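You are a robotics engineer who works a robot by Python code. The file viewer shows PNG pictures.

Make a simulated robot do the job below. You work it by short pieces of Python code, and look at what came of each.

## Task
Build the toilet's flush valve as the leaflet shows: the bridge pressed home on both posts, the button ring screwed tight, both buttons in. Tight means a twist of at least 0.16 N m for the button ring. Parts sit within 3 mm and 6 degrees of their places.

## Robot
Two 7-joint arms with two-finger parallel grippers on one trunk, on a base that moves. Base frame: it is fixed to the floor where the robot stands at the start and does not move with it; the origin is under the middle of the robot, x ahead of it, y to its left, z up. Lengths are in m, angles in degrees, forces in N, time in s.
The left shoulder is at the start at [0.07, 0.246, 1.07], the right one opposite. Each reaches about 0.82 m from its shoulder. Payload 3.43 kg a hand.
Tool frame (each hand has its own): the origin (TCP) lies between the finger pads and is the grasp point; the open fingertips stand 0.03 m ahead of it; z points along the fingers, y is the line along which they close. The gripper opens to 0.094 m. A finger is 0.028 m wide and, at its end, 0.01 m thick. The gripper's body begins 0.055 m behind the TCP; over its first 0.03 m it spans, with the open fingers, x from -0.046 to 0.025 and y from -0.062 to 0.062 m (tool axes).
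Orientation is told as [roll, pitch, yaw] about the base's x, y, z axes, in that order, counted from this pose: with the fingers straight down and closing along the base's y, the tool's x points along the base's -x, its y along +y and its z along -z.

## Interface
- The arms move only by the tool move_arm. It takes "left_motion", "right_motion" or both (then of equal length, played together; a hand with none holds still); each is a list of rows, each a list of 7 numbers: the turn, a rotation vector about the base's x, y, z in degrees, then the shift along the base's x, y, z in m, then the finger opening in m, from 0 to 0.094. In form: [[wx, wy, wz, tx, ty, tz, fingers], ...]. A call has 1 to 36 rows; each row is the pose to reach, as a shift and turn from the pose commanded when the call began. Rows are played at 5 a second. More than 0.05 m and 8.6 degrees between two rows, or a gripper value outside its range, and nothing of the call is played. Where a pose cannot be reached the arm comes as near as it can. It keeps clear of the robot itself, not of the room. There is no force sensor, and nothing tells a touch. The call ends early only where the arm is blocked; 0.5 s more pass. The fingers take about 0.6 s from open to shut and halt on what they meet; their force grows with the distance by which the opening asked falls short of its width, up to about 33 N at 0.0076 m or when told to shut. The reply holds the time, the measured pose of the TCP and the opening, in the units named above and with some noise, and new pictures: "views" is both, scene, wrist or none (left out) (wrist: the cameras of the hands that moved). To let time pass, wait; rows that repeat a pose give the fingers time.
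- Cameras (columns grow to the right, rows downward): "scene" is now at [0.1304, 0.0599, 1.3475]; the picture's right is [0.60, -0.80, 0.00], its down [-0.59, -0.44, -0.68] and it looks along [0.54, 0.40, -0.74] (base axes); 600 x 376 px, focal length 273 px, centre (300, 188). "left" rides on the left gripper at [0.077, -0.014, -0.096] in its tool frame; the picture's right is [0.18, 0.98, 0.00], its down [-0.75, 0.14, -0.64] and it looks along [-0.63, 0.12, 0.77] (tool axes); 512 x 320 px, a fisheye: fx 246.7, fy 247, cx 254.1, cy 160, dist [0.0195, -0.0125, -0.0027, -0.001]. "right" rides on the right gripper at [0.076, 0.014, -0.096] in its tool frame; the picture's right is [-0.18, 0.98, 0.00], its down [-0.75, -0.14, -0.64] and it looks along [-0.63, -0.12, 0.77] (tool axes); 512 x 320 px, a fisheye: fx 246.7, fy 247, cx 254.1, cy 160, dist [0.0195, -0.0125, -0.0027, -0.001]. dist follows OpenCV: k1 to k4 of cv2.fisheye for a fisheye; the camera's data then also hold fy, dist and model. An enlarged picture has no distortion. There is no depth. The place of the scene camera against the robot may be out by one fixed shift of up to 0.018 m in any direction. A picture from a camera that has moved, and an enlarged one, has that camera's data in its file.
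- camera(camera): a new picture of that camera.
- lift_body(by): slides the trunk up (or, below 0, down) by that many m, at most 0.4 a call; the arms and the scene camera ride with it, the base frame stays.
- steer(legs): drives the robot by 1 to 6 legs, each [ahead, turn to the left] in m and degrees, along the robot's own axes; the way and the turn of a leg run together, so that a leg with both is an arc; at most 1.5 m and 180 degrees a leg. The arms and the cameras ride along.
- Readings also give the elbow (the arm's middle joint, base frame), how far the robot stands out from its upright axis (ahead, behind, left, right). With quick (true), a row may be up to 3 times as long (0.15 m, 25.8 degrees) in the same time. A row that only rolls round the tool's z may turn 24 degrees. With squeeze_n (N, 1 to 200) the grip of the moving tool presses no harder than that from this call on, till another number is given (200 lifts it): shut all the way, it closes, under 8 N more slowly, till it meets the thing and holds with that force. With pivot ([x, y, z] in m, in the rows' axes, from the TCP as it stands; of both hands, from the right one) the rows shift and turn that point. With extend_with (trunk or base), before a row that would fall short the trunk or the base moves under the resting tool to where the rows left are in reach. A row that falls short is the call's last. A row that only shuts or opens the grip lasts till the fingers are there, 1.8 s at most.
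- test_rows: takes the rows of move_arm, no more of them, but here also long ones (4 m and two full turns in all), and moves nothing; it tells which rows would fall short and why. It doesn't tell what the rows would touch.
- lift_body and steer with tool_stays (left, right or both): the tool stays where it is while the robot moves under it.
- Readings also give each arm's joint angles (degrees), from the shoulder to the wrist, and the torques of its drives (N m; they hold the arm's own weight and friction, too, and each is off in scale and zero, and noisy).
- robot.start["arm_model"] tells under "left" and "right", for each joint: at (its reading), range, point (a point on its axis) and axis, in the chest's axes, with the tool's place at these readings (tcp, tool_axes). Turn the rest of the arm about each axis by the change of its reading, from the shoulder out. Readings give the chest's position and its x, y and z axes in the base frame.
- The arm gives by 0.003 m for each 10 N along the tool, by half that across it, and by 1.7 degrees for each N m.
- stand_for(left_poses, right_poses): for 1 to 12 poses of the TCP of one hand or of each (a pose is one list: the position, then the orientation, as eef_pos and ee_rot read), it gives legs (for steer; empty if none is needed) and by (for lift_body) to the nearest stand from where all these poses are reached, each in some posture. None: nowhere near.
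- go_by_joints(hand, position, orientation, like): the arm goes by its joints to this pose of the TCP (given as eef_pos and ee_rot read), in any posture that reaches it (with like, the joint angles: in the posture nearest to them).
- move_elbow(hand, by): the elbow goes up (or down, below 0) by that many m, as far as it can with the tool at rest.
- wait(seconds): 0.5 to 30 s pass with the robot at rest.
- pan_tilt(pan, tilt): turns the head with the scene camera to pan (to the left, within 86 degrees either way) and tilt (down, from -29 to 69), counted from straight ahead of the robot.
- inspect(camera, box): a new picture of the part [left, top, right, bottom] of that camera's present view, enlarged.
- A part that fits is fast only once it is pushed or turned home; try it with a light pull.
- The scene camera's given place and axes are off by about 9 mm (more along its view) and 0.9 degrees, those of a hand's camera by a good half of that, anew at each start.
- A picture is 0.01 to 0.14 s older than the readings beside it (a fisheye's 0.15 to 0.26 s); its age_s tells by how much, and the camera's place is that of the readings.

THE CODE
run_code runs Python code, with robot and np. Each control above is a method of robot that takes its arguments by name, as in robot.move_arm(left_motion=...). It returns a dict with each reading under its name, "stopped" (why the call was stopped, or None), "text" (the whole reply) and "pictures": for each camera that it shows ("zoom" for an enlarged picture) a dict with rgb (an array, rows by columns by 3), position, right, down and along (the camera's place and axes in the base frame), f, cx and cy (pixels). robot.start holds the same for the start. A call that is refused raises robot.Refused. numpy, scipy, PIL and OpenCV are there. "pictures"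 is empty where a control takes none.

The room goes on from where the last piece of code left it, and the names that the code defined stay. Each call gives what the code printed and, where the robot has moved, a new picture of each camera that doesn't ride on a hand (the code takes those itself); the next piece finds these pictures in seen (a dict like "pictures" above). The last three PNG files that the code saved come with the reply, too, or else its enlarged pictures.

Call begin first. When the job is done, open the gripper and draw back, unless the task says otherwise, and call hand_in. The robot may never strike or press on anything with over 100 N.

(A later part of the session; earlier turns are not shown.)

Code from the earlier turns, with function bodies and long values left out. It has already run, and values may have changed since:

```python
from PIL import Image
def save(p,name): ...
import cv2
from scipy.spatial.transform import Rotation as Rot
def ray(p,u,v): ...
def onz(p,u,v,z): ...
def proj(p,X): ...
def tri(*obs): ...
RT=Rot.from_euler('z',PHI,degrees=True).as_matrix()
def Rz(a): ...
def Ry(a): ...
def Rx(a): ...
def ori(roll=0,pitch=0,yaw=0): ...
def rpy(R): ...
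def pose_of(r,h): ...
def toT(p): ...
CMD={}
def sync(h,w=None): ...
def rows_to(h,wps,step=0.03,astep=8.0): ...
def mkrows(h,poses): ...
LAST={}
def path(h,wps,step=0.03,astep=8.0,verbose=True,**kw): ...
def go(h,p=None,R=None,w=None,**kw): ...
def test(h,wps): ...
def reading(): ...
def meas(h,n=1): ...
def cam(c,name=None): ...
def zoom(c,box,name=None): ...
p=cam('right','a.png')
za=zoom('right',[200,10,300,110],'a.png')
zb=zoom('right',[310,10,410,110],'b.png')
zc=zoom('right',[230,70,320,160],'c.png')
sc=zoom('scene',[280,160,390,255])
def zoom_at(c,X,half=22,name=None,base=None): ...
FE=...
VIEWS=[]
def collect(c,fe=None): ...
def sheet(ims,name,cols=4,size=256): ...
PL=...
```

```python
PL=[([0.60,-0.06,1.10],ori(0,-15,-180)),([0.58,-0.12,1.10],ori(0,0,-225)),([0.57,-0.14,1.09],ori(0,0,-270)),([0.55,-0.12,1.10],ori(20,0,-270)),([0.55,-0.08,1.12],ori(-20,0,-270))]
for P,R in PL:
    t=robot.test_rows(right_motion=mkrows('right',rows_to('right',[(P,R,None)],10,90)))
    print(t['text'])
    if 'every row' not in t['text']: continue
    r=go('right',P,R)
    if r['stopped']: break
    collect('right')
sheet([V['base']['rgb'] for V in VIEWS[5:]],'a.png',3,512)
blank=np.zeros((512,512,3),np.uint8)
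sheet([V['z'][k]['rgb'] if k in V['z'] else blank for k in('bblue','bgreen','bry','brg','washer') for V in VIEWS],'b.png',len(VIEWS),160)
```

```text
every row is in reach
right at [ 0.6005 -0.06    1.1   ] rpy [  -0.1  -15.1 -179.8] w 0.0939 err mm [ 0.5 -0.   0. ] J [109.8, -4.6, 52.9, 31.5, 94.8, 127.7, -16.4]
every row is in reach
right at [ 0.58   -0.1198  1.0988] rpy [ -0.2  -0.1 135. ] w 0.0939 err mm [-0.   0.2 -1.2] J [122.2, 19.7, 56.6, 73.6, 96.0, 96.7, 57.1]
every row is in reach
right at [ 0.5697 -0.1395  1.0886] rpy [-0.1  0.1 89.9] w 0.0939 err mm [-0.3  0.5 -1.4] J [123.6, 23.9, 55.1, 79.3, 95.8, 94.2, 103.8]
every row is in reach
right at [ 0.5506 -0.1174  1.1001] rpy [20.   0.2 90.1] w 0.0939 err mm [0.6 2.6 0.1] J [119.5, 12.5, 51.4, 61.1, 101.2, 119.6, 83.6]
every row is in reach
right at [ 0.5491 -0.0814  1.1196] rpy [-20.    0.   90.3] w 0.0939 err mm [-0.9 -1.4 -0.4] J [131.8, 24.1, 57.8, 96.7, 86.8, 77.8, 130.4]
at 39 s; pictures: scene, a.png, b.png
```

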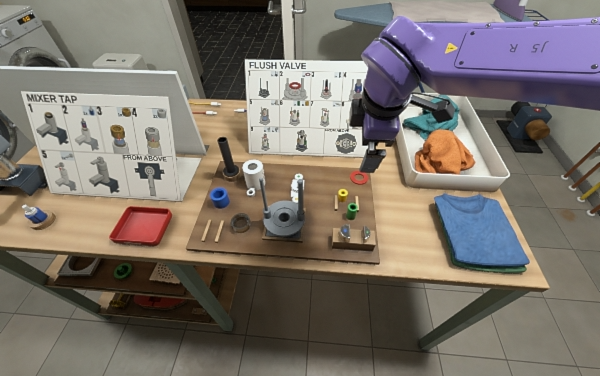

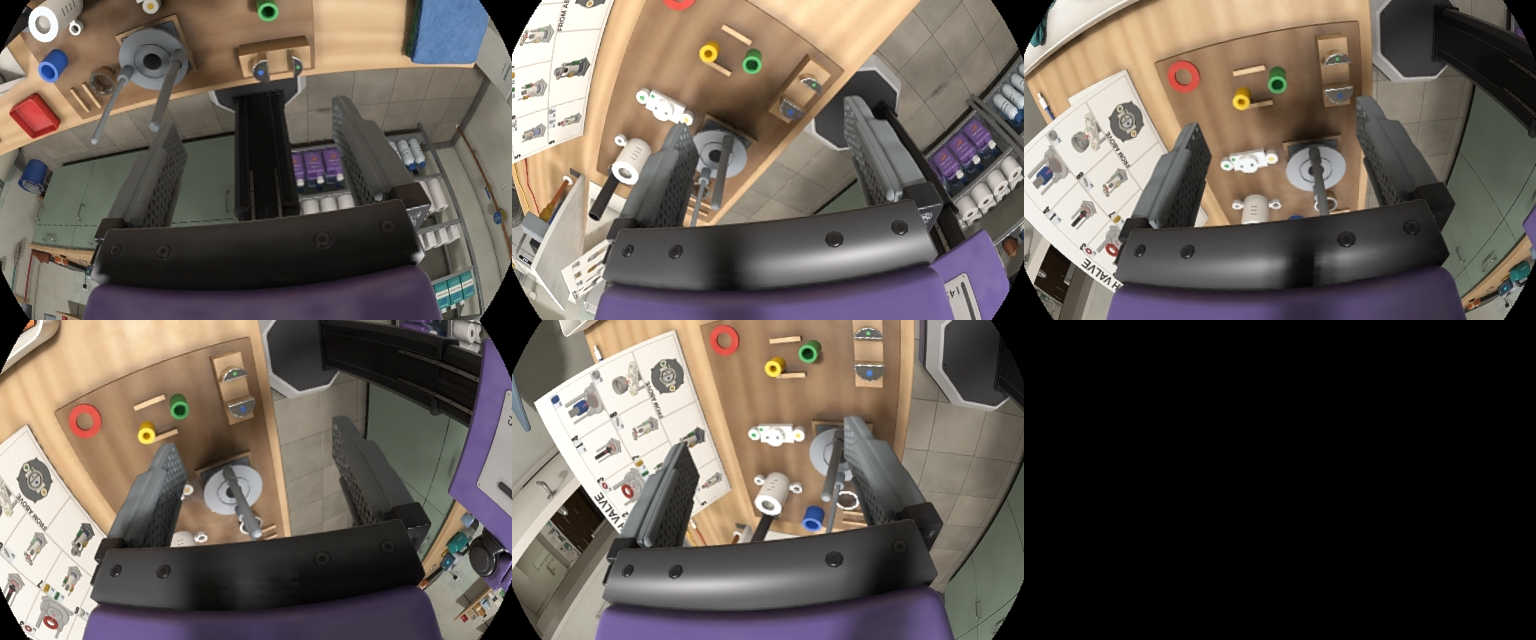

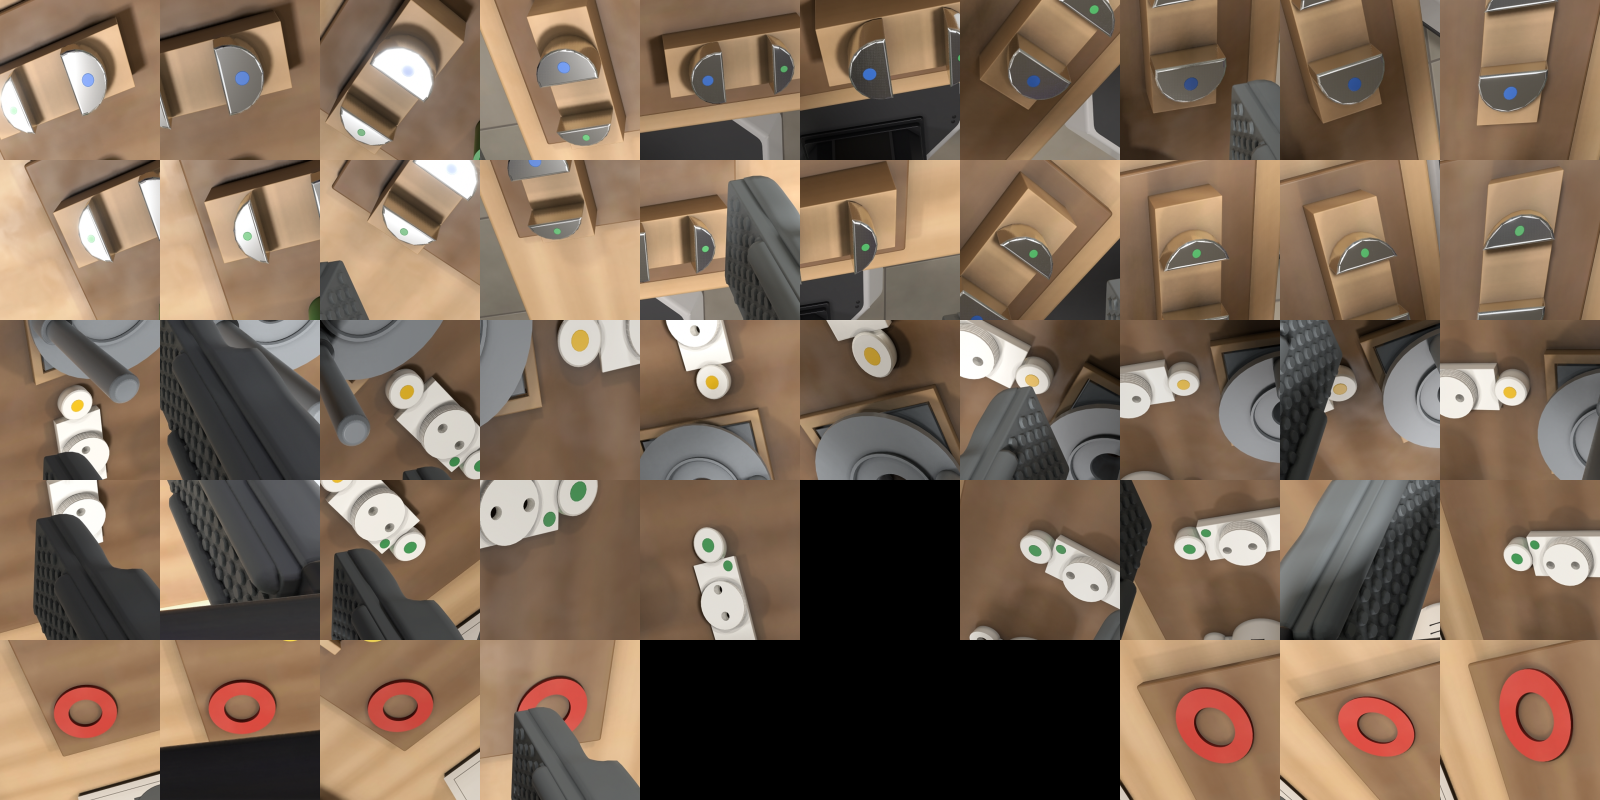

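```python
from scipy.optimize import least_squares
from scipy import ndimage as ndi
def blobs(p,col):
    im=cv2.GaussianBlur(np.ascontiguousarray(p['rgb']).astype(np.float32),(0,0),1.0)
    r,g,b=im[...,0],im[...,1],im[...,2]; s=r+g+b+30
    sc={'blue':(b-r)/s,'green':(g-np.maximum(r,b))/s,'yellow':((r+g)/2-b)/s-np.abs(r-g)/s,'red':(r-2*g+0.3*b)/s}[col]
    th={'blue':0.05,'green':0.03,'yellow':0.14,'red':0.08}[col]
    lab,n=ndi.label(sc>th); out=[]
    for i,sl in enumerate(ndi.find_objects(lab)):
        m=lab==i+1
        if m.sum()<60: continue
        t=max(th,np.percentile(sc[m],70)*0.5); m=m&(sc>t); m=ndi.binary_fill_holes(m)
        if m.sum()<60 or m[0].any() or m[-1].any() or m[:,0].any() or m[:,-1].any(): continue
        ys,xs=np.nonzero(m); C=np.cov(xs,ys); ev=np.linalg.eigvalsh(C)
        out.append((xs.mean(),ys.mean(),m.sum(),m.sum()/(4*np.pi*np.sqrt(ev.prod())),2*np.sqrt(ev[1])))
    return out
COL=dict(bblue='blue',bgreen='green',bry='yellow',brg='green',washer='red')
def detect(V,fe,corr=None,maxd=0.03):
    o={}
    for k,c in COL.items():
        if k not in V['z'] or k not in fe: continue
        z=V['z'][k]; zz=corr(z) if corr else z; uv=proj(zz,fe[k])[0]; d=np.linalg.norm(np.array(fe[k])-z['position'])
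        B=[b for b in blobs(z,c) if b[3]>0.985 and np.hypot(b[0]-uv[0],b[1]-uv[1])/z['f']*d<maxd]
        if not B: continue
        if k=='brg': b=max(B,key=lambda b:b[2])
        else: b=min(B,key=lambda b:np.hypot(b[0]-uv[0],b[1]-uv[1]))
        o[k]=b[:2]
    return o
OBS=[]
for i,V in enumerate(VIEWS):
    o=detect(V,FE); print(i,{k:np.round(v,1).tolist() for k,v in o.items()})
    for k,v in o.items(): OBS.append((V['z'][k],k,v,i))
def applyc(p,x):
    q=dict(p); M=np.stack([p['right'],p['down'],p['along']],1)
    q['position']=p['position']+M@x[:3]; M2=M@Rot.from_rotvec(x[3:6]).as_matrix()
    q['right'],q['down'],q['along']=M2.T; return q
def BA(OBS,fe,x0=np.zeros(6)):
    ks=sorted({o[1] for o in OBS})
    def res(x):
        out=[]
        for z,k,uv,i in OBS:
            q=applyc(z,x[:6]); X=x[6+3*ks.index(k):9+3*ks.index(k)]
            o,d=ray(q,*uv); e=(X-o)-d*((X-o)@d); out+=[e@q['right']*1000,e@q['down']*1000]
        return np.r_[out,x[:3]/0.005*0.3,x[3:6]/0.01*0.3]
    s=least_squares(res,np.r_[x0,np.concatenate([fe[k] for k in ks])],loss='soft_l1',f_scale=0.7,x_scale=0.001)
    r=s.fun[:-6].reshape(-1,2)
    for (z,k,uv,i),e in zip(OBS,r): print(i,k,e.round(2),end=' | ')
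    cov=np.linalg.inv(s.jac.T@s.jac)*np.mean(r**2)
    print('\nrms',np.sqrt(np.mean(r**2)),'t mm',s.x[:3]*1000,'r deg',np.degrees(s.x[3:6]),'sd',np.sqrt(np.diag(cov))[:3]*1000,np.degrees(np.sqrt(np.diag(cov))[3:6]))
    return s.x[:6],{k:s.x[6+3*j:9+3*j] for j,k in enumerate(ks)}
xr,F1=BA(OBS,FE); print(F1)
```

```text
0 {'bblue': [281.2, 255.7], 'bgreen': [292.1, 252.0], 'bry': [247.4, 274.2], 'washer': [273.1, 228.2]}
1 {'bblue': [263.0, 250.0], 'bgreen': [279.4, 243.6], 'washer': [262.3, 213.3]}
2 {'bblue': [281.1, 228.6], 'bgreen': [268.5, 229.7], 'bry': [278.0, 230.7], 'brg': [288.6, 216.0], 'washer': [256.7, 209.7]}
3 {'bblue': [267.4, 215.8], 'bgreen': [246.8, 227.8], 'bry': [319.9, 65.2], 'brg': [221.8, 125.0]}
4 {'bblue': [216.8, 258.0], 'bgreen': [208.8, 284.3], 'bry': [230.5, 199.6], 'brg': [217.7, 208.6]}
5 {'bblue': [222.2, 237.3], 'bgreen': [209.1, 279.2]}
6 {'bblue': [235.2, 259.6], 'bgreen': [234.8, 299.9], 'brg': [239.8, 225.9]}
7 {'bblue': [226.8, 268.2], 'bgreen': [245.0, 299.1], 'bry': [202.4, 206.5], 'brg': [221.7, 221.2], 'washer': [303.3, 272.6]}
8 {'bblue': [238.4, 269.3], 'bgreen': [271.6, 297.1], 'washer': [309.0, 276.5]}
9 {'bblue': [224.7, 297.7], 'bgreen': [254.3, 226.2], 'bry': [223.1, 231.8], 'brg': [246.0, 252.0], 'washer': [307.5, 239.3]}
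0 bblue [-0.78  0.13] | 0 bgreen [-0.51 -0.06] | 0 bry [-0.71 -0.21] | 0 washer [-0.96 -0.05] | 1 bblue [ 0.12 -0.65] | 1 bgreen [ 0.18 -0.75] | 1 washer [-0.03 -0.46] | 2 bblue [ 0.62 -0.21] | 2 bgreen [0.73 0.21] | 2 bry [0.53 0.14] | 2 brg [-0.38  0.46] | 2 washer [0.46 0.25] | 3 bblue [-0.69  1.13] | 3 bgreen [-0.74  1.04] | 3 bry [-0.69  0.35] | 3 brg [12.75 -7.66] | 4 bblue [ 0.07 -0.65] | 4 bgreen [ 0.04 -0.53] | 4 bry [-0.17 -1.1 ] | 4 brg [ 0.68 -0.06] | 5 bblue [0.21 0.22] | 5 bgreen [0.08 0.12] | 6 bblue [-1.48 -0.73] | 6 bgreen [-1.52 -0.76] | 6 brg [-0.12 -0.29] | 7 bblue [-0.21  0.34] | 7 bgreen [-0.14  0.28] | 7 bry [-0.35  0.33] | 7 brg [0.44 0.42] | 7 washer [-0.66  0.29] | 8 bblue [0.17 0.25] | 8 bgreen [0.2  0.07] | 8 washer [ 0.2  -0.15] | 9 bblue [0.4  0.05] | 9 bgreen [0.43 0.06] | 9 bry [0.74 0.14] | 9 brg [1.37 0.16] | 9 washer [0.27 0.37] | 
rms 1.7898784937309484 t mm [ 0.1479 -0.7687  0.8166] r deg [ 0.1554  0.157  -0.3961] sd [3.1044 3.5832 2.9687] [0.5068 0.4443 0.455 ]
{'bblue': array([ 0.4986, -0.0605,  0.8786]), 'bgreen': array([ 0.4988, -0.1137,  0.8786]), 'brg': array([0.7092, 0.073 , 0.8338]), 'bry': array([0.6217, 0.0719, 0.8321]), 'washer': array([ 0.732 , -0.114 ,  0.8192])}
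at 39 s; pictures: none, as the robot has not moved
```

```python
OBS=[o for o in OBS if not(o[3]==3 and o[1]=='brg')]
xr,F1=BA(OBS,FE); print(F1)
CORR={'right':xr,'left':np.zeros(6),'scene':np.zeros(6)}
def C(p): return applyc(p,CORR[p['cam']])
B=[C(V['base']) for V in VIEWS]
print('blue top',tri((B[0],443,48),(B[1],973-512,114),(B[4],624-512,425-320),(B[5],51,68),(B[9],813-512,520-320)))
print('white top',tri((B[0],423,101),(B[1],949-512,172),(B[2],1446-1024,47),(B[4],636-512,379-320),(B[9],769-512,504-320)))
print('tube top',tri((B[0],475,127),(B[1],999-512,195),(B[2],1518-1024,49),(B[4],570-512,387-320)))
print('ring',tri((B[0],408,12),(B[1],946-512,78),(B[9],847-512,501-320)))
print('thick top',tri((B[0],362,70),(B[2],1333-1024,78),(B[3],208,368-320),(B[4],727-512,465-320),(B[5],158,126)))
print('thin top',tri((B[0],430,58),(B[1],973-512,135),(B[5],96,140)))
print('hole',tri((B[0],355,34),(B[2],1333-1024,20),(B[4],718-512,433-320),(B[5],152,61)))
print('green',tri((B[0],257,87),(B[2],1276-1024,120),(B[3],267,423-320),(B[4],813-512,397-320),(B[7],1277-1024,82)))
print('yellow',tri((B[0],281,108),(B[2],1311-1024,127),(B[3],301,401-320),(B[4],793-512,364-320),(B[7],1240-1024,101)))
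go('right',[0.45,-0.25,1.15],ori(0,0,-180))
```

```text
0 bblue [-0.76  0.16] | 0 bgreen [-0.5  -0.03] | 0 bry [-0.62 -0.18] | 0 washer [-0.94 -0.01] | 1 bblue [ 0.1  -0.66] | 1 bgreen [ 0.16 -0.77] | 1 washer [-0.05 -0.51] | 2 bblue [ 0.7  -0.24] | 2 bgreen [0.81 0.17] | 2 bry [0.63 0.14] | 2 brg [0.12 0.17] | 2 washer [0.54 0.27] | 3 bblue [-0.59  1.12] | 3 bgreen [-0.64  1.01] | 3 bry [-0.61  0.36] | 4 bblue [ 0.1  -0.64] | 4 bgreen [ 0.09 -0.51] | 4 bry [-0.13 -1.08] | 4 brg [ 0.29 -0.38] | 5 bblue [0.24 0.22] | 5 bgreen [0.11 0.13] | 6 bblue [-1.4  -0.74] | 6 bgreen [-1.45 -0.76] | 6 brg [-0.3  -0.46] | 7 bblue [-0.21  0.31] | 7 bgreen [-0.14  0.26] | 7 bry [-0.29  0.27] | 7 brg [0.26 0.31] | 7 washer [-0.65  0.26] | 8 bblue [0.17 0.27] | 8 bgreen [0.19 0.1 ] | 8 washer [ 0.24 -0.12] | 9 bblue [0.47 0.11] | 9 bgreen [0.51 0.1 ] | 9 bry [0.83 0.16] | 9 brg [1.34 0.2 ] | 9 washer [0.3  0.34] | 
rms 0.536747910251702 t mm [ 0.2682 -1.0982  0.5777] r deg [ 0.1237  0.1264 -0.392 ] sd [0.9068 1.0734 0.8895] [0.1501 0.1301 0.1353]
{'bblue': array([ 0.4985, -0.0605,  0.8782]), 'bgreen': array([ 0.4987, -0.1138,  0.8781]), 'brg': array([0.71  , 0.0737, 0.8326]), 'bry': array([0.6218, 0.072 , 0.8317]), 'washer': array([ 0.7322, -0.1141,  0.8188])}
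blue top (array([0.602 , 0.2882, 0.8456]), [0.0011, 0.0034, 0.0033, 0.0017, 0.0016])
white top (array([0.6805, 0.202 , 0.8891]), [0.0036, 0.0035, 0.0045, 0.0013, 0.0021])
tube top (array([0.71  , 0.2852, 0.9639]), [0.0008, 0.002, 0.0009, 0.002])
ring (array([0.5263, 0.2182, 0.8359]), [0.0015, 0.0017, 0.0029])
thick top (array([0.5421, 0.0513, 0.9965]), [0.0013, 0.0001, 0.0013, 0.0003, 0.0021])
thin top (array([0.5432, 0.14  , 0.9997]), [0.0031, 0.0003, 0.0034])
hole (array([0.5416, 0.0975, 0.8493]), [0.0033, 0.0029, 0.0017, 0.0009])
green (array([ 0.5826, -0.0844,  0.857 ]), [0.0014, 0.0004, 0.0006, 0.0013, 0.0015])
yellow (array([ 0.6431, -0.0595,  0.8449]), [0.0014, 0.001, 0.0002, 0.0019, 0.0021])
right at [ 0.4473 -0.2493  1.1506] rpy [  -0.1    0.3 -179.8] w 0.0939 err mm [-2.7  0.7  0.6] J [148.2, 51.6, 46.7, 109.9, 89.9, 104.0, 10.6]
at 41 s; pictures: scene
```

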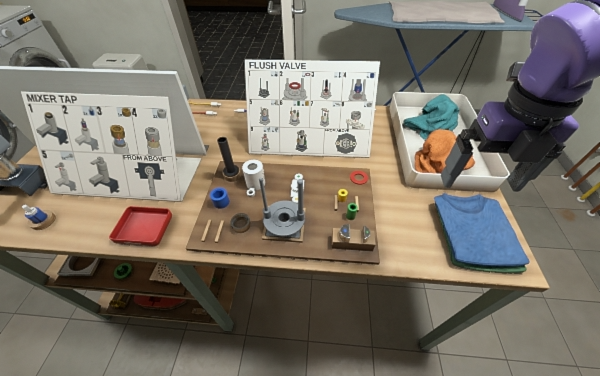

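```python
go('right',[0.38,-0.25,1.22],ori(0,0,-180))
r=robot.steer(legs=[[0,28],[0.11,0],[0,-27.5]]); print(r['text'])
for h in('left','right'):
    sync(h); print(h,CMD[h][0],rpy(CMD[h][1]))
print(RT.T@np.array(LAST['r']['chest position']))
```

```text
right at [ 0.3788 -0.2495  1.2188] rpy [   0.     0.3 -179.9] w 0.0939 err mm [-1.2  0.5 -1.2] J [156.2, 59.7, 55.2, 116.9, 84.6, 123.3, 7.1]
clock: 47.5
left_eef_pos: [0.214, 0.6414, 1.2607]
left_ee_rot: [0.0, 0.1, 22.7]
left_width: 0.0937
left_joint angles: [169.7, -14.5, -51.4, 102.8, 47.6, -99.0, -22.8]
left_joint torques: [8.71, -3.0, -2.66, -7.56, 0.08, 0.02, 0.09]
left_elbow: [0.1221, 0.3205, 1.4654]
right_eef_pos: [0.5164, 0.0029, 1.2186]
right_ee_rot: [0.0, 0.2, -156.8]
right_width: 0.0939
right_joint angles: [156.2, 59.6, 55.2, 116.8, 84.6, 123.4, 7.0]
right_joint torques: [9.64, -4.37, 5.88, -3.8, -0.04, -0.12, -0.05]
right_elbow: [0.3996, -0.3026, 1.3332]
trunk travel left (down, up): [-0.769, 0.071]
robot x, y, heading: [0.072, 0.0838, 22.7]
stands out: [0.484, 0.272, 0.522, 0.56]
chest position: [0.07, 0.0833, 1.1883]
chest axes: [[0.9223, 0.3866, -0.0001], [-0.3866, 0.9223, -0.0003], [0.0, 0.0003, 1.0]]
head pan, tilt: [5.1, 50.0]
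left [0.4476 0.5065 1.2609] [ 0.   0.1 -0.3]
right [ 0.4764 -0.1996  1.2185] [   0.     0.2 -179.8]
[0.0969 0.0491 1.1883]
at 48 s; pictures: scene
```

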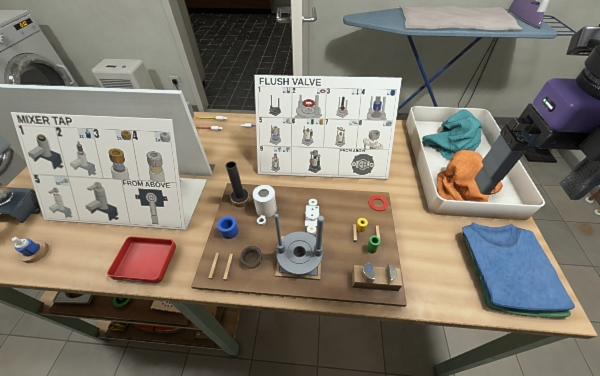

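```python
FE=dict(F1); FE.update(hole=np.array([0.5416,0.0975,0.8493]),posts=np.array([0.5425,0.096,0.997]),blue=np.array([0.602,0.288,0.835]),white=np.array([0.6805,0.202,0.86]),tubetop=np.array([0.71,0.285,0.96]),tubefoot=np.array([0.71,0.285,0.84]),ring=np.array([0.526,0.218,0.826]),green=np.array([0.5826,-0.0844,0.84]),yellow=np.array([0.6431,-0.0595,0.835]),bridge=np.array([0.666,0.073,0.835]))
SZ=dict(bblue=.03,bgreen=.03,bry=.03,brg=.03,washer=.04,hole=.07,posts=.065,blue=.035,white=.07,tubetop=.03,tubefoot=.04,ring=.035,green=.035,yellow=.035,bridge=.065)
def collect(c,keys=None):
    reading()
    b=cam(c); V={'base':b,'cam':c,'z':{}}
    for k in (keys or FE):
        X=FE[k]; half=max(20,SZ[k]/np.linalg.norm(X-b['position'])*b['f'])
        z=zoom_at(c,X,half=half,base=C(b))
        if z is not None: V['z'][k]=z
    VIEWS.append(V); return V
def tour(h,PL,keys=None):
    for P,R in PL:
        t=robot.test_rows(**{h+'_motion':mkrows(h,rows_to(h,[(P,R,None)],10,90))})
        if 'every row' not in t['text']: print(t['text']); continue
        r=go(h,P,R)
        if r['stopped']: break
        collect(h,keys)
go('left',[0.48,0.30,1.24],ori())
print(LAST['r']['left_elbow'])
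n0=len(VIEWS)
tour('left',[([0.52,0.22,1.10],ori(0,0,0)),([0.50,0.12,1.12],ori(0,10,-15))])
print(LAST['r']['left_elbow'])
sheet([V['base']['rgb'] for V in VIEWS[n0:]],'a.png',2,512)
```

```text
left at [0.4505 0.4766 1.2578] rpy [ 0.   0.1 -0.3] w 0.0937 err mm [-29.5 176.6  17.8] J [170.1, -19.6, -49.5, 106.1, 51.0, -99.6, -21.3]
[0.1301, 0.2944, 1.461]
left hand would fall short: row 1 (row 1: the arm would meet the robot's body; short by 0.166 m and 0.0 degrees; another posture of the arm reaches the last pose; with extend_with the robot looks for a place from which the rows are in reach)
left hand would fall short: row 1 (row 1: the arm would meet the robot's body; short by 0.217 m and 18.0 degrees; another posture of the arm reaches the last pose; with extend_with the robot looks for a place from which the rows are in reach)
[0.1301, 0.2944, 1.461]
Traceback (most recent call last):
  File "code18", line 24, in <module>
    sheet([V['base']['rgb'] for V in VIEWS[n0:]],'a.png',2,512)
    ~~~~~^^^^^^^^^^^^^^^^^^^^^^^^^^^^^^^^^^^^^^^^^^^^^^^^^^^^^^
  File "code13", line 13, in sheet
    w=size; h=int(size*ims[0].shape[0]/ims[0].shape[1])
                       ~~~^^^
IndexError: list index out of range
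at 50 s; pictures: scene
```

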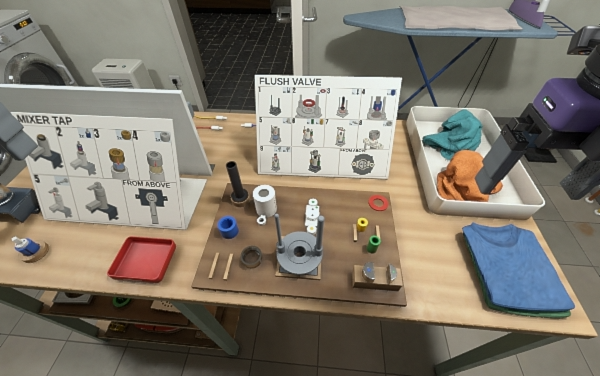

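```python
print(LAST['r']['text'])
AM=robot.start['arm_model']
def chest():
    r=LAST['r']; return RT.T@np.array(r['chest position']), RT.T@np.array(r['chest axes']).T
def fk(h,q,full=False):
    m=AM[h]; R=np.eye(3); t=np.zeros(3); pts=[];axs=[]
    for j in range(7):
        a=np.array(m['axis'][j]); a=a/np.linalg.norm(a); p=np.array(m['point'][j])
        pts.append(R@p+t); axs.append(R@a)
        Rj=Rot.from_rotvec(a*np.radians(q[j]-m['at'][j])).as_matrix()
        t=R@(p-Rj@p)+t; R=R@Rj
    cp,cR=chest()
    P=cp+cR@(R@np.array(m['tcp'])+t); RR=cR@R@np.array(m['tool_axes']).T
    if full: return P,RR,cp+np.array(pts)@cR.T,np.array(axs)@cR.T
    return P,RR
def ik(h,P,R,q0,w=0.002):
    rg=np.array(AM[h]['range']); q0=np.clip(np.array(q0,float),rg[:,0]+1,rg[:,1]-1)
    def f(q):
        p,r=fk(h,q); return np.r_[(p-P)*1000,Rot.from_matrix(r@R.T).as_rotvec(degrees=True)*3,(q-q0)*w]
    s=least_squares(f,q0,bounds=(rg[:,0],rg[:,1])); return s.x,np.linalg.norm(s.fun[:6])
r=reading()
for h in('left','right'):
    print(fk(h,r[h+'_joint angles'])[0],pose_of(r,h)[0])
for q0 in ([148,51,-47,110,90,-104,0],[148,51,-47,110,-90,104,0],[120,40,-60,100,90,-104,0]):
    q,e=ik('left',np.array([0.48,0.40,1.24]),ori(),q0); print(q.round(1),e,fk('left',q,True)[2][3])
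```

```text
clock: 49.6
left_eef_pos: [0.2285, 0.6147, 1.2578]
left_ee_rot: [0.0, 0.1, 22.7]
left_width: 0.0937
left_joint angles: [170.1, -19.6, -49.5, 106.1, 51.0, -99.6, -21.3]
left_joint torques: [8.99, -1.07, -2.98, -7.64, 0.09, -0.01, 0.14]
left_elbow: [0.1301, 0.2944, 1.461]
left hand out of reach, approached as far as the arm can: row 2 (row 2: the arm would meet the robot's body; short by 0.02 m and 0.0 degrees)
right_eef_pos: [0.5165, 0.0027, 1.2186]
right_ee_rot: [0.0, 0.2, -156.8]
right_width: 0.0939
right_joint angles: [156.3, 59.6, 55.2, 116.7, 84.6, 123.5, 6.9]
right_joint torques: [9.76, -4.08, 5.88, -3.86, -0.1, -0.03, -0.02]
right_elbow: [0.3996, -0.3026, 1.3332]
left joints allow a turn about the tool's z of: [150.0, 0.0]
trunk travel left (down, up): [-0.769, 0.071]
robot x, y, heading: [0.072, 0.0838, 22.7]
stands out: [0.484, 0.272, 0.49, 0.56]
chest position: [0.0701, 0.0831, 1.188]
chest axes: [[0.9223, 0.3865, -0.0002], [-0.3865, 0.9223, 0.0], [0.0001, 0.0001, 1.0]]
head pan, tilt: [5.1, 50.0]
[0.4507 0.476  1.2569] [0.4504 0.4768 1.2579]
[ 0.4759 -0.1995  1.2181] [ 0.4764 -0.1992  1.2186]
[ 170.   -23.   -38.7  106.3   56.  -101.9  -10.2] 13.455722825049994 [0.2378 0.1989 1.4536]
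[ 170.   -23.   -44.3  115.  -164.    89.2   98.8] 63.7978458225145 [0.2361 0.2009 1.4548]
[ 170.   -23.   -38.7  106.3   56.  -101.9  -10.2] 13.455722825152288 [0.2378 0.1989 1.4536]
at 50 s; pictures: scene
```

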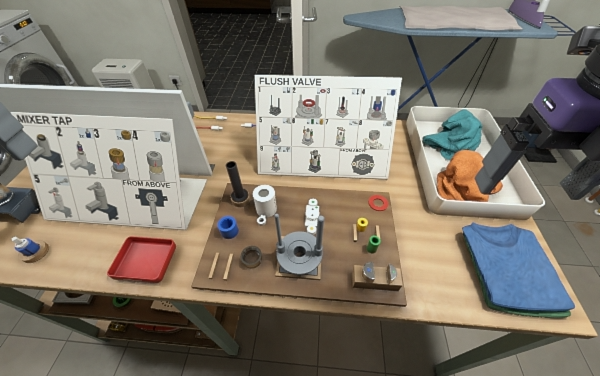

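```python
def path(h,wps,step=0.03,astep=8.0,verbose=True,**kw):
    poses=rows_to(h,wps,step,astep)
    while poses:
        ch,poses=poses[:36],poses[36:]
        for i,c in enumerate(ch):
            if Rot.from_matrix(c[1]@CMD[h][1].T).magnitude()>np.radians(170):
                poses=ch[i:]+poses; ch=ch[:i]; break
        r=robot.move_arm(**{h+'_motion':mkrows(h,ch)},**kw); LAST['r']=r
        CMD[h]=list(ch[-1])
        if r['stopped'] or 'out of reach' in r['text'] or 'short by' in r['text']:
            print('STOPPED',r['stopped']); print(r['text']); sync(h); raise RuntimeError('move ended early')
    p,R=pose_of(r,h)
    if verbose: print(h,'at',p,'rpy',rpy(R).round(1),'w',r[h+'_width'],'err mm',((p-CMD[h][0])*1000).round(1),'J',r[h+'_joint angles'])
    return r
sync('left')
qs=np.array(LAST['r']['left_joint angles'])
for P,yw in (([0.45,0.45,1.26],0),([0.45,0.45,1.26],90),([0.45,0.45,1.26],180)):
    q,e=ik('left',np.array(P),ori(0,0,yw),[150,45,55,110,90,110,-160+yw]); print(q.round(1),e,fk('left',q,True)[2][3])
q,e=ik('left',np.array([0.45,0.45,1.26]),ori(0,0,90),[150,45,55,110,90,110,-70])
for t in np.linspace(0,1,9):
    P,R=fk('left',qs+(q-qs)*t); print(P,R[:,2])
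```

```text
[ 170.    78.9   49.   116.9   64.7  137.1 -172. ] 94.22118290351203 [0.2019 0.5748 1.2612]
[ 170.    77.9   48.1  108.2   42.2  164.  -132.3] 16.63347968763501 [0.203  0.5735 1.2655]
[170.   77.9  48.1 108.2  42.2 164.  -42.3] 16.65851023806996 [0.203  0.5735 1.2654]
[0.4508 0.4759 1.257 ] [-0.    -0.001 -1.   ]
[0.5632 0.4718 1.2085] [ 0.3693 -0.0475 -0.9281]
[0.6535 0.4583 1.1981] [ 0.6782 -0.0291 -0.7343]
[0.7083 0.4543 1.2175] [ 0.8593  0.1039 -0.5008]
[0.7199 0.4679 1.246 ] [ 0.8741  0.3357 -0.3512]
[0.6891 0.4908 1.2619] [ 0.7318  0.5629 -0.3841]
[0.6261 0.5025 1.2578] [ 0.49    0.6326 -0.5998]
[0.5459 0.4856 1.2473] [ 0.2325  0.4315 -0.8717]
[0.4626 0.4425 1.2565] [ 0.0341 -0.0239 -0.9991]
at 51 s; pictures: scene
```

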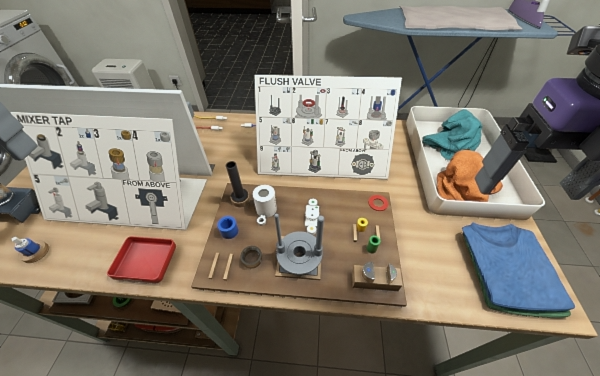

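```python
Pt=np.array([0.48,0.29,1.24]); Rt=ori(0,0,60)
q,e=ik('left',Pt,Rt,[150,55,55,110,90,110,-110]); print(q.round(1),e,fk('left',q,True)[2][3])
for t in np.linspace(0,1,9):
    P,R=fk('left',qs+(q-qs)*t); print(P,R[:,2])
def gbj(h,P,R,like=None):
    kw={} if like is None else {'like':[float(x) for x in like]}
    r=robot.go_by_joints(hand=h,position=[float(x) for x in RT@np.array(P)],orientation=[float(x) for x in rpy(RT@R)],**kw); LAST['r']=r
    print(r['stopped'],r[h+'_joint angles']); sync(h); print(CMD[h][0],rpy(CMD[h][1])); return r
if e<1:
    r=gbj('left',Pt,Rt,q); print(r['text'])
```

```text
[ 160.1   55.7   52.8  113.2   87.9  124.1 -114.6] 2.8943832491743564e-05 [0.2481 0.5206 1.3538]
[0.4508 0.4759 1.257 ] [-0.    -0.001 -1.   ]
[0.5635 0.4449 1.2043] [ 0.3361 -0.1095 -0.9355]
[0.6498 0.4052 1.1822] [ 0.6095 -0.1599 -0.7765]
[0.7031 0.3744 1.1807] [ 0.7832 -0.0984 -0.614 ]
[0.7208 0.3568 1.1848] [ 0.8373  0.0501 -0.5445]
[0.7032 0.3452 1.1865] [ 0.7675  0.198  -0.6098]
[0.6532 0.3299 1.189 ] [ 0.5847  0.2533 -0.7707]
[0.5763 0.3088 1.2037] [ 0.3158  0.1763 -0.9323]
[0.48 0.29 1.24] [ 0.  0. -1.]
None [157.0, 57.1, 56.6, 113.4, 85.2, 126.3, -114.6]
[0.4799 0.2903 1.2403] [-0.2  0.  60. ]
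clock: 56.4
left_eef_pos: [0.3279, 0.4545, 1.2407]
left_ee_rot: [-0.2, 0.0, 83.0]
left_width: 0.0937
left_joint angles: [157.0, 57.1, 56.6, 113.4, 85.2, 126.3, -114.6]
left_joint torques: [9.09, -5.06, 5.95, -5.35, 0.13, -0.03, 0.12]
left_elbow: [0.0309, 0.5816, 1.343]
right_eef_pos: [0.5164, 0.0025, 1.2185]
right_ee_rot: [0.0, 0.2, -156.8]
right_width: 0.0939
right_joint angles: [156.3, 59.6, 55.2, 116.8, 84.6, 123.4, 7.0]
right_joint torques: [9.9, -3.84, 5.71, -4.12, -0.09, -0.09, -0.04]
right_elbow: [0.3996, -0.3026, 1.3332]
trunk travel left (down, up): [-0.769, 0.071]
robot x, y, heading: [0.072, 0.0838, 22.7]
stands out: [0.484, 0.272, 0.553, 0.56]
chest position: [0.07, 0.083, 1.1881]
chest axes: [[0.9223, 0.3865, 0.0], [-0.3865, 0.9223, 0.0], [0.0, 0.0, 1.0]]
head pan, tilt: [5.1, 50.0]
at 57 s; pictures: scene
```

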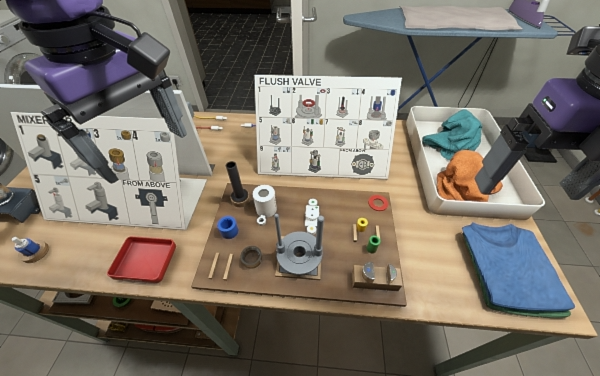

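```python
n0=len(VIEWS)
tour('left',[([0.53,0.22,1.10],ori(0,0,15)),([0.52,0.10,1.12],ori(0,10,10)),([0.58,0.10,1.10],ori(0,0,50)),([0.62,0.14,1.09],ori(0,0,90)),([0.62,0.10,1.12],ori(-15,0,135)),([0.66,0.16,1.10],ori(0,0,180)),([0.66,0.12,1.12],ori(0,15,180)),([0.64,0.22,1.08],ori(0,0,225)),([0.61,0.24,1.08],ori(0,0,270)),([0.60,0.22,1.12],ori(15,0,270))])
sheet([V['base']['rgb'] for V in VIEWS[n0:]],'a.png',3,512)
```

```text
left at [0.5293 0.2175 1.1003] rpy [ 0.4 -0.2 15. ] w 0.0937 err mm [-0.7 -2.5  0.3] J [134.3, 46.9, 58.5, 116.0, 87.3, 97.8, -135.8]
left at [0.519  0.101  1.1198] rpy [ 0.4 10.2  9.7] w 0.0937 err mm [-1.   1.  -0.2] J [126.5, 26.7, 68.3, 101.0, 99.6, 101.6, -137.1]
left at [0.5808 0.1003 1.099 ] rpy [ 0.1  0.1 49.8] w 0.0937 err mm [ 0.8  0.3 -1. ] J [125.4, 22.6, 64.5, 94.9, 93.9, 94.3, -96.7]
left at [0.6205 0.1389 1.0902] rpy [ 0.3  0.3 90. ] w 0.0937 err mm [ 0.5 -1.1  0.2] J [123.8, 24.7, 61.0, 89.1, 93.2, 94.4, -64.8]
left at [0.6206 0.0997 1.1186] rpy [-14.8   0.2 135.1] w 0.0937 err mm [ 0.6 -0.3 -1.4] J [129.8, 13.9, 60.4, 88.4, 86.3, 96.8, -11.8]
left at [0.6608 0.1589 1.1012] rpy [  0.2   0.  179.9] w 0.0937 err mm [ 0.8 -1.1  1.2] J [122.2, 22.7, 59.9, 78.9, 92.7, 97.8, 16.1]
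left at [0.6593 0.1188 1.1196] rpy [   0.2   15.2 -179.9] w 0.0937 err mm [-0.7 -1.2 -0.4] J [126.9, 21.8, 61.4, 88.3, 87.3, 85.0, 33.4]
left at [0.6411 0.2203 1.0791] rpy [   0.3    0.2 -135. ] w 0.0937 err mm [ 1.1  0.3 -0.9] J [125.4, 33.7, 55.3, 90.1, 91.5, 93.2, 61.7]
left at [0.6103 0.2393 1.0797] rpy [  0.5   0.1 -90.2] w 0.0937 err mm [ 0.3 -0.7 -0.3] J [129.3, 40.1, 53.7, 99.0, 89.7, 93.1, 108.9]
left at [0.5988 0.2198 1.1194] rpy [ 15.1  -0.1 -90.2] w 0.0937 err mm [-1.2 -0.2 -0.6] J [136.3, 44.2, 56.1, 111.0, 82.1, 86.1, 122.7]
at 78 s; pictures: scene, a.png
```

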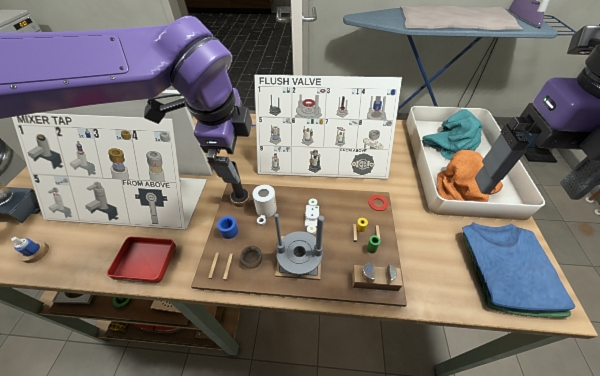

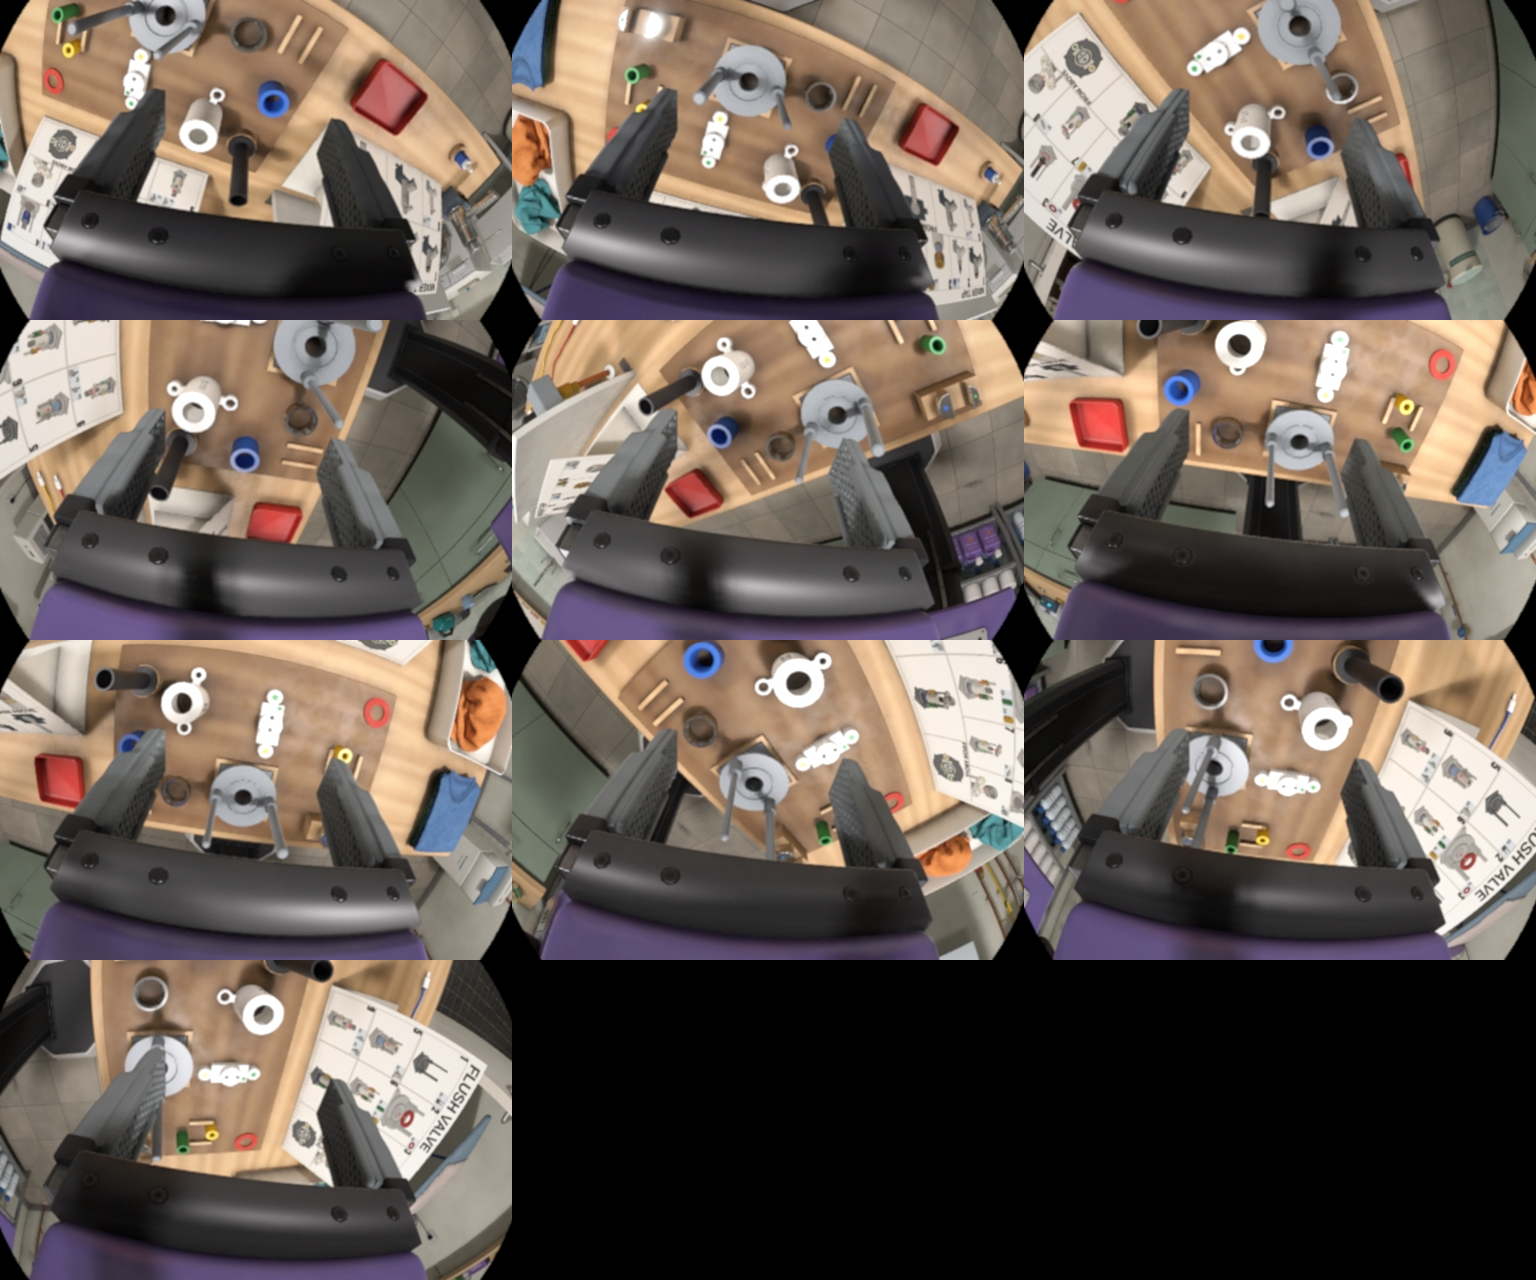

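```python
OBSL=[]
for i in range(n0,len(VIEWS)):
    V=VIEWS[i]; o=detect(V,FE,maxd=0.012)
    for k,v in o.items(): OBSL.append((V['z'][k],k,v,i))
xl,F2=BA(OBSL,FE); print(F2)
def gal(k,name,idx=None,cols=4,size=384):
    I=[i for i in (idx or range(len(VIEWS))) if k in VIEWS[i]['z']]; print(k,I)
    ims=[]
    for i in I:
        im=np.ascontiguousarray(VIEWS[i]['z'][k]['rgb']).copy(); cv2.putText(im,str(i),(5,25),0,0.8,(0,255,255),2); ims.append(im)
    sheet(ims,name,cols,size)
gal('hole','a.png',range(n0,len(VIEWS)));gal('white','b.png');gal('bridge','c.png')
```

```text
10 bry [0.03 0.16] | 10 brg [ 0.29 -0.09] | 11 bblue [ 0.17 -0.01] | 11 bry [ 0.09 -0.03] | 11 brg [ 0.18 -0.31] | 12 bry [-0.08  0.02] | 12 brg [-0.13  0.07] | 14 bblue [ 0.23 -0.01] | 14 bgreen [ 0. -0.] | 14 bry [0.4  0.36] | 15 bry [ 0.48 -0.26] | 15 brg [ 0.37 -0.56] | 15 washer [ 0.24 -0.07] | 16 bry [-0.45 -0.06] | 16 brg [-0.48 -0.31] | 16 washer [-0.28 -0.16] | 17 bblue [-0.2 -0.3] | 17 brg [-0.4 -0. ] | 18 bblue [0.13 0.37] | 18 brg [-0.17  0.28] | 18 washer [-0.21 -0.26] | 19 brg [0.05 0.67] | 19 washer [0.04 0.39] | 
rms 0.27085630095872126 t mm [3.1475 2.0964 3.5555] r deg [ 0.4299  0.31   -0.4448] sd [0.7802 0.5667 0.5731] [0.0703 0.107  0.0694]
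{'bblue': array([ 0.4974, -0.0619,  0.8772]), 'bgreen': array([ 0.3838, -0.2225,  0.6435]), 'brg': array([0.7106, 0.0746, 0.8309]), 'bry': array([0.6207, 0.0721, 0.8318]), 'washer': array([ 0.7329, -0.1164,  0.817 ])}
hole [10, 11, 12, 13, 14, 15, 16, 17, 18, 19]
white [10, 11, 12, 13, 14, 15, 16, 17, 18, 19]
bridge [10, 11, 12, 14, 15, 16, 17, 18, 19]
at 78 s; pictures: a.png, b.png, c.png
```

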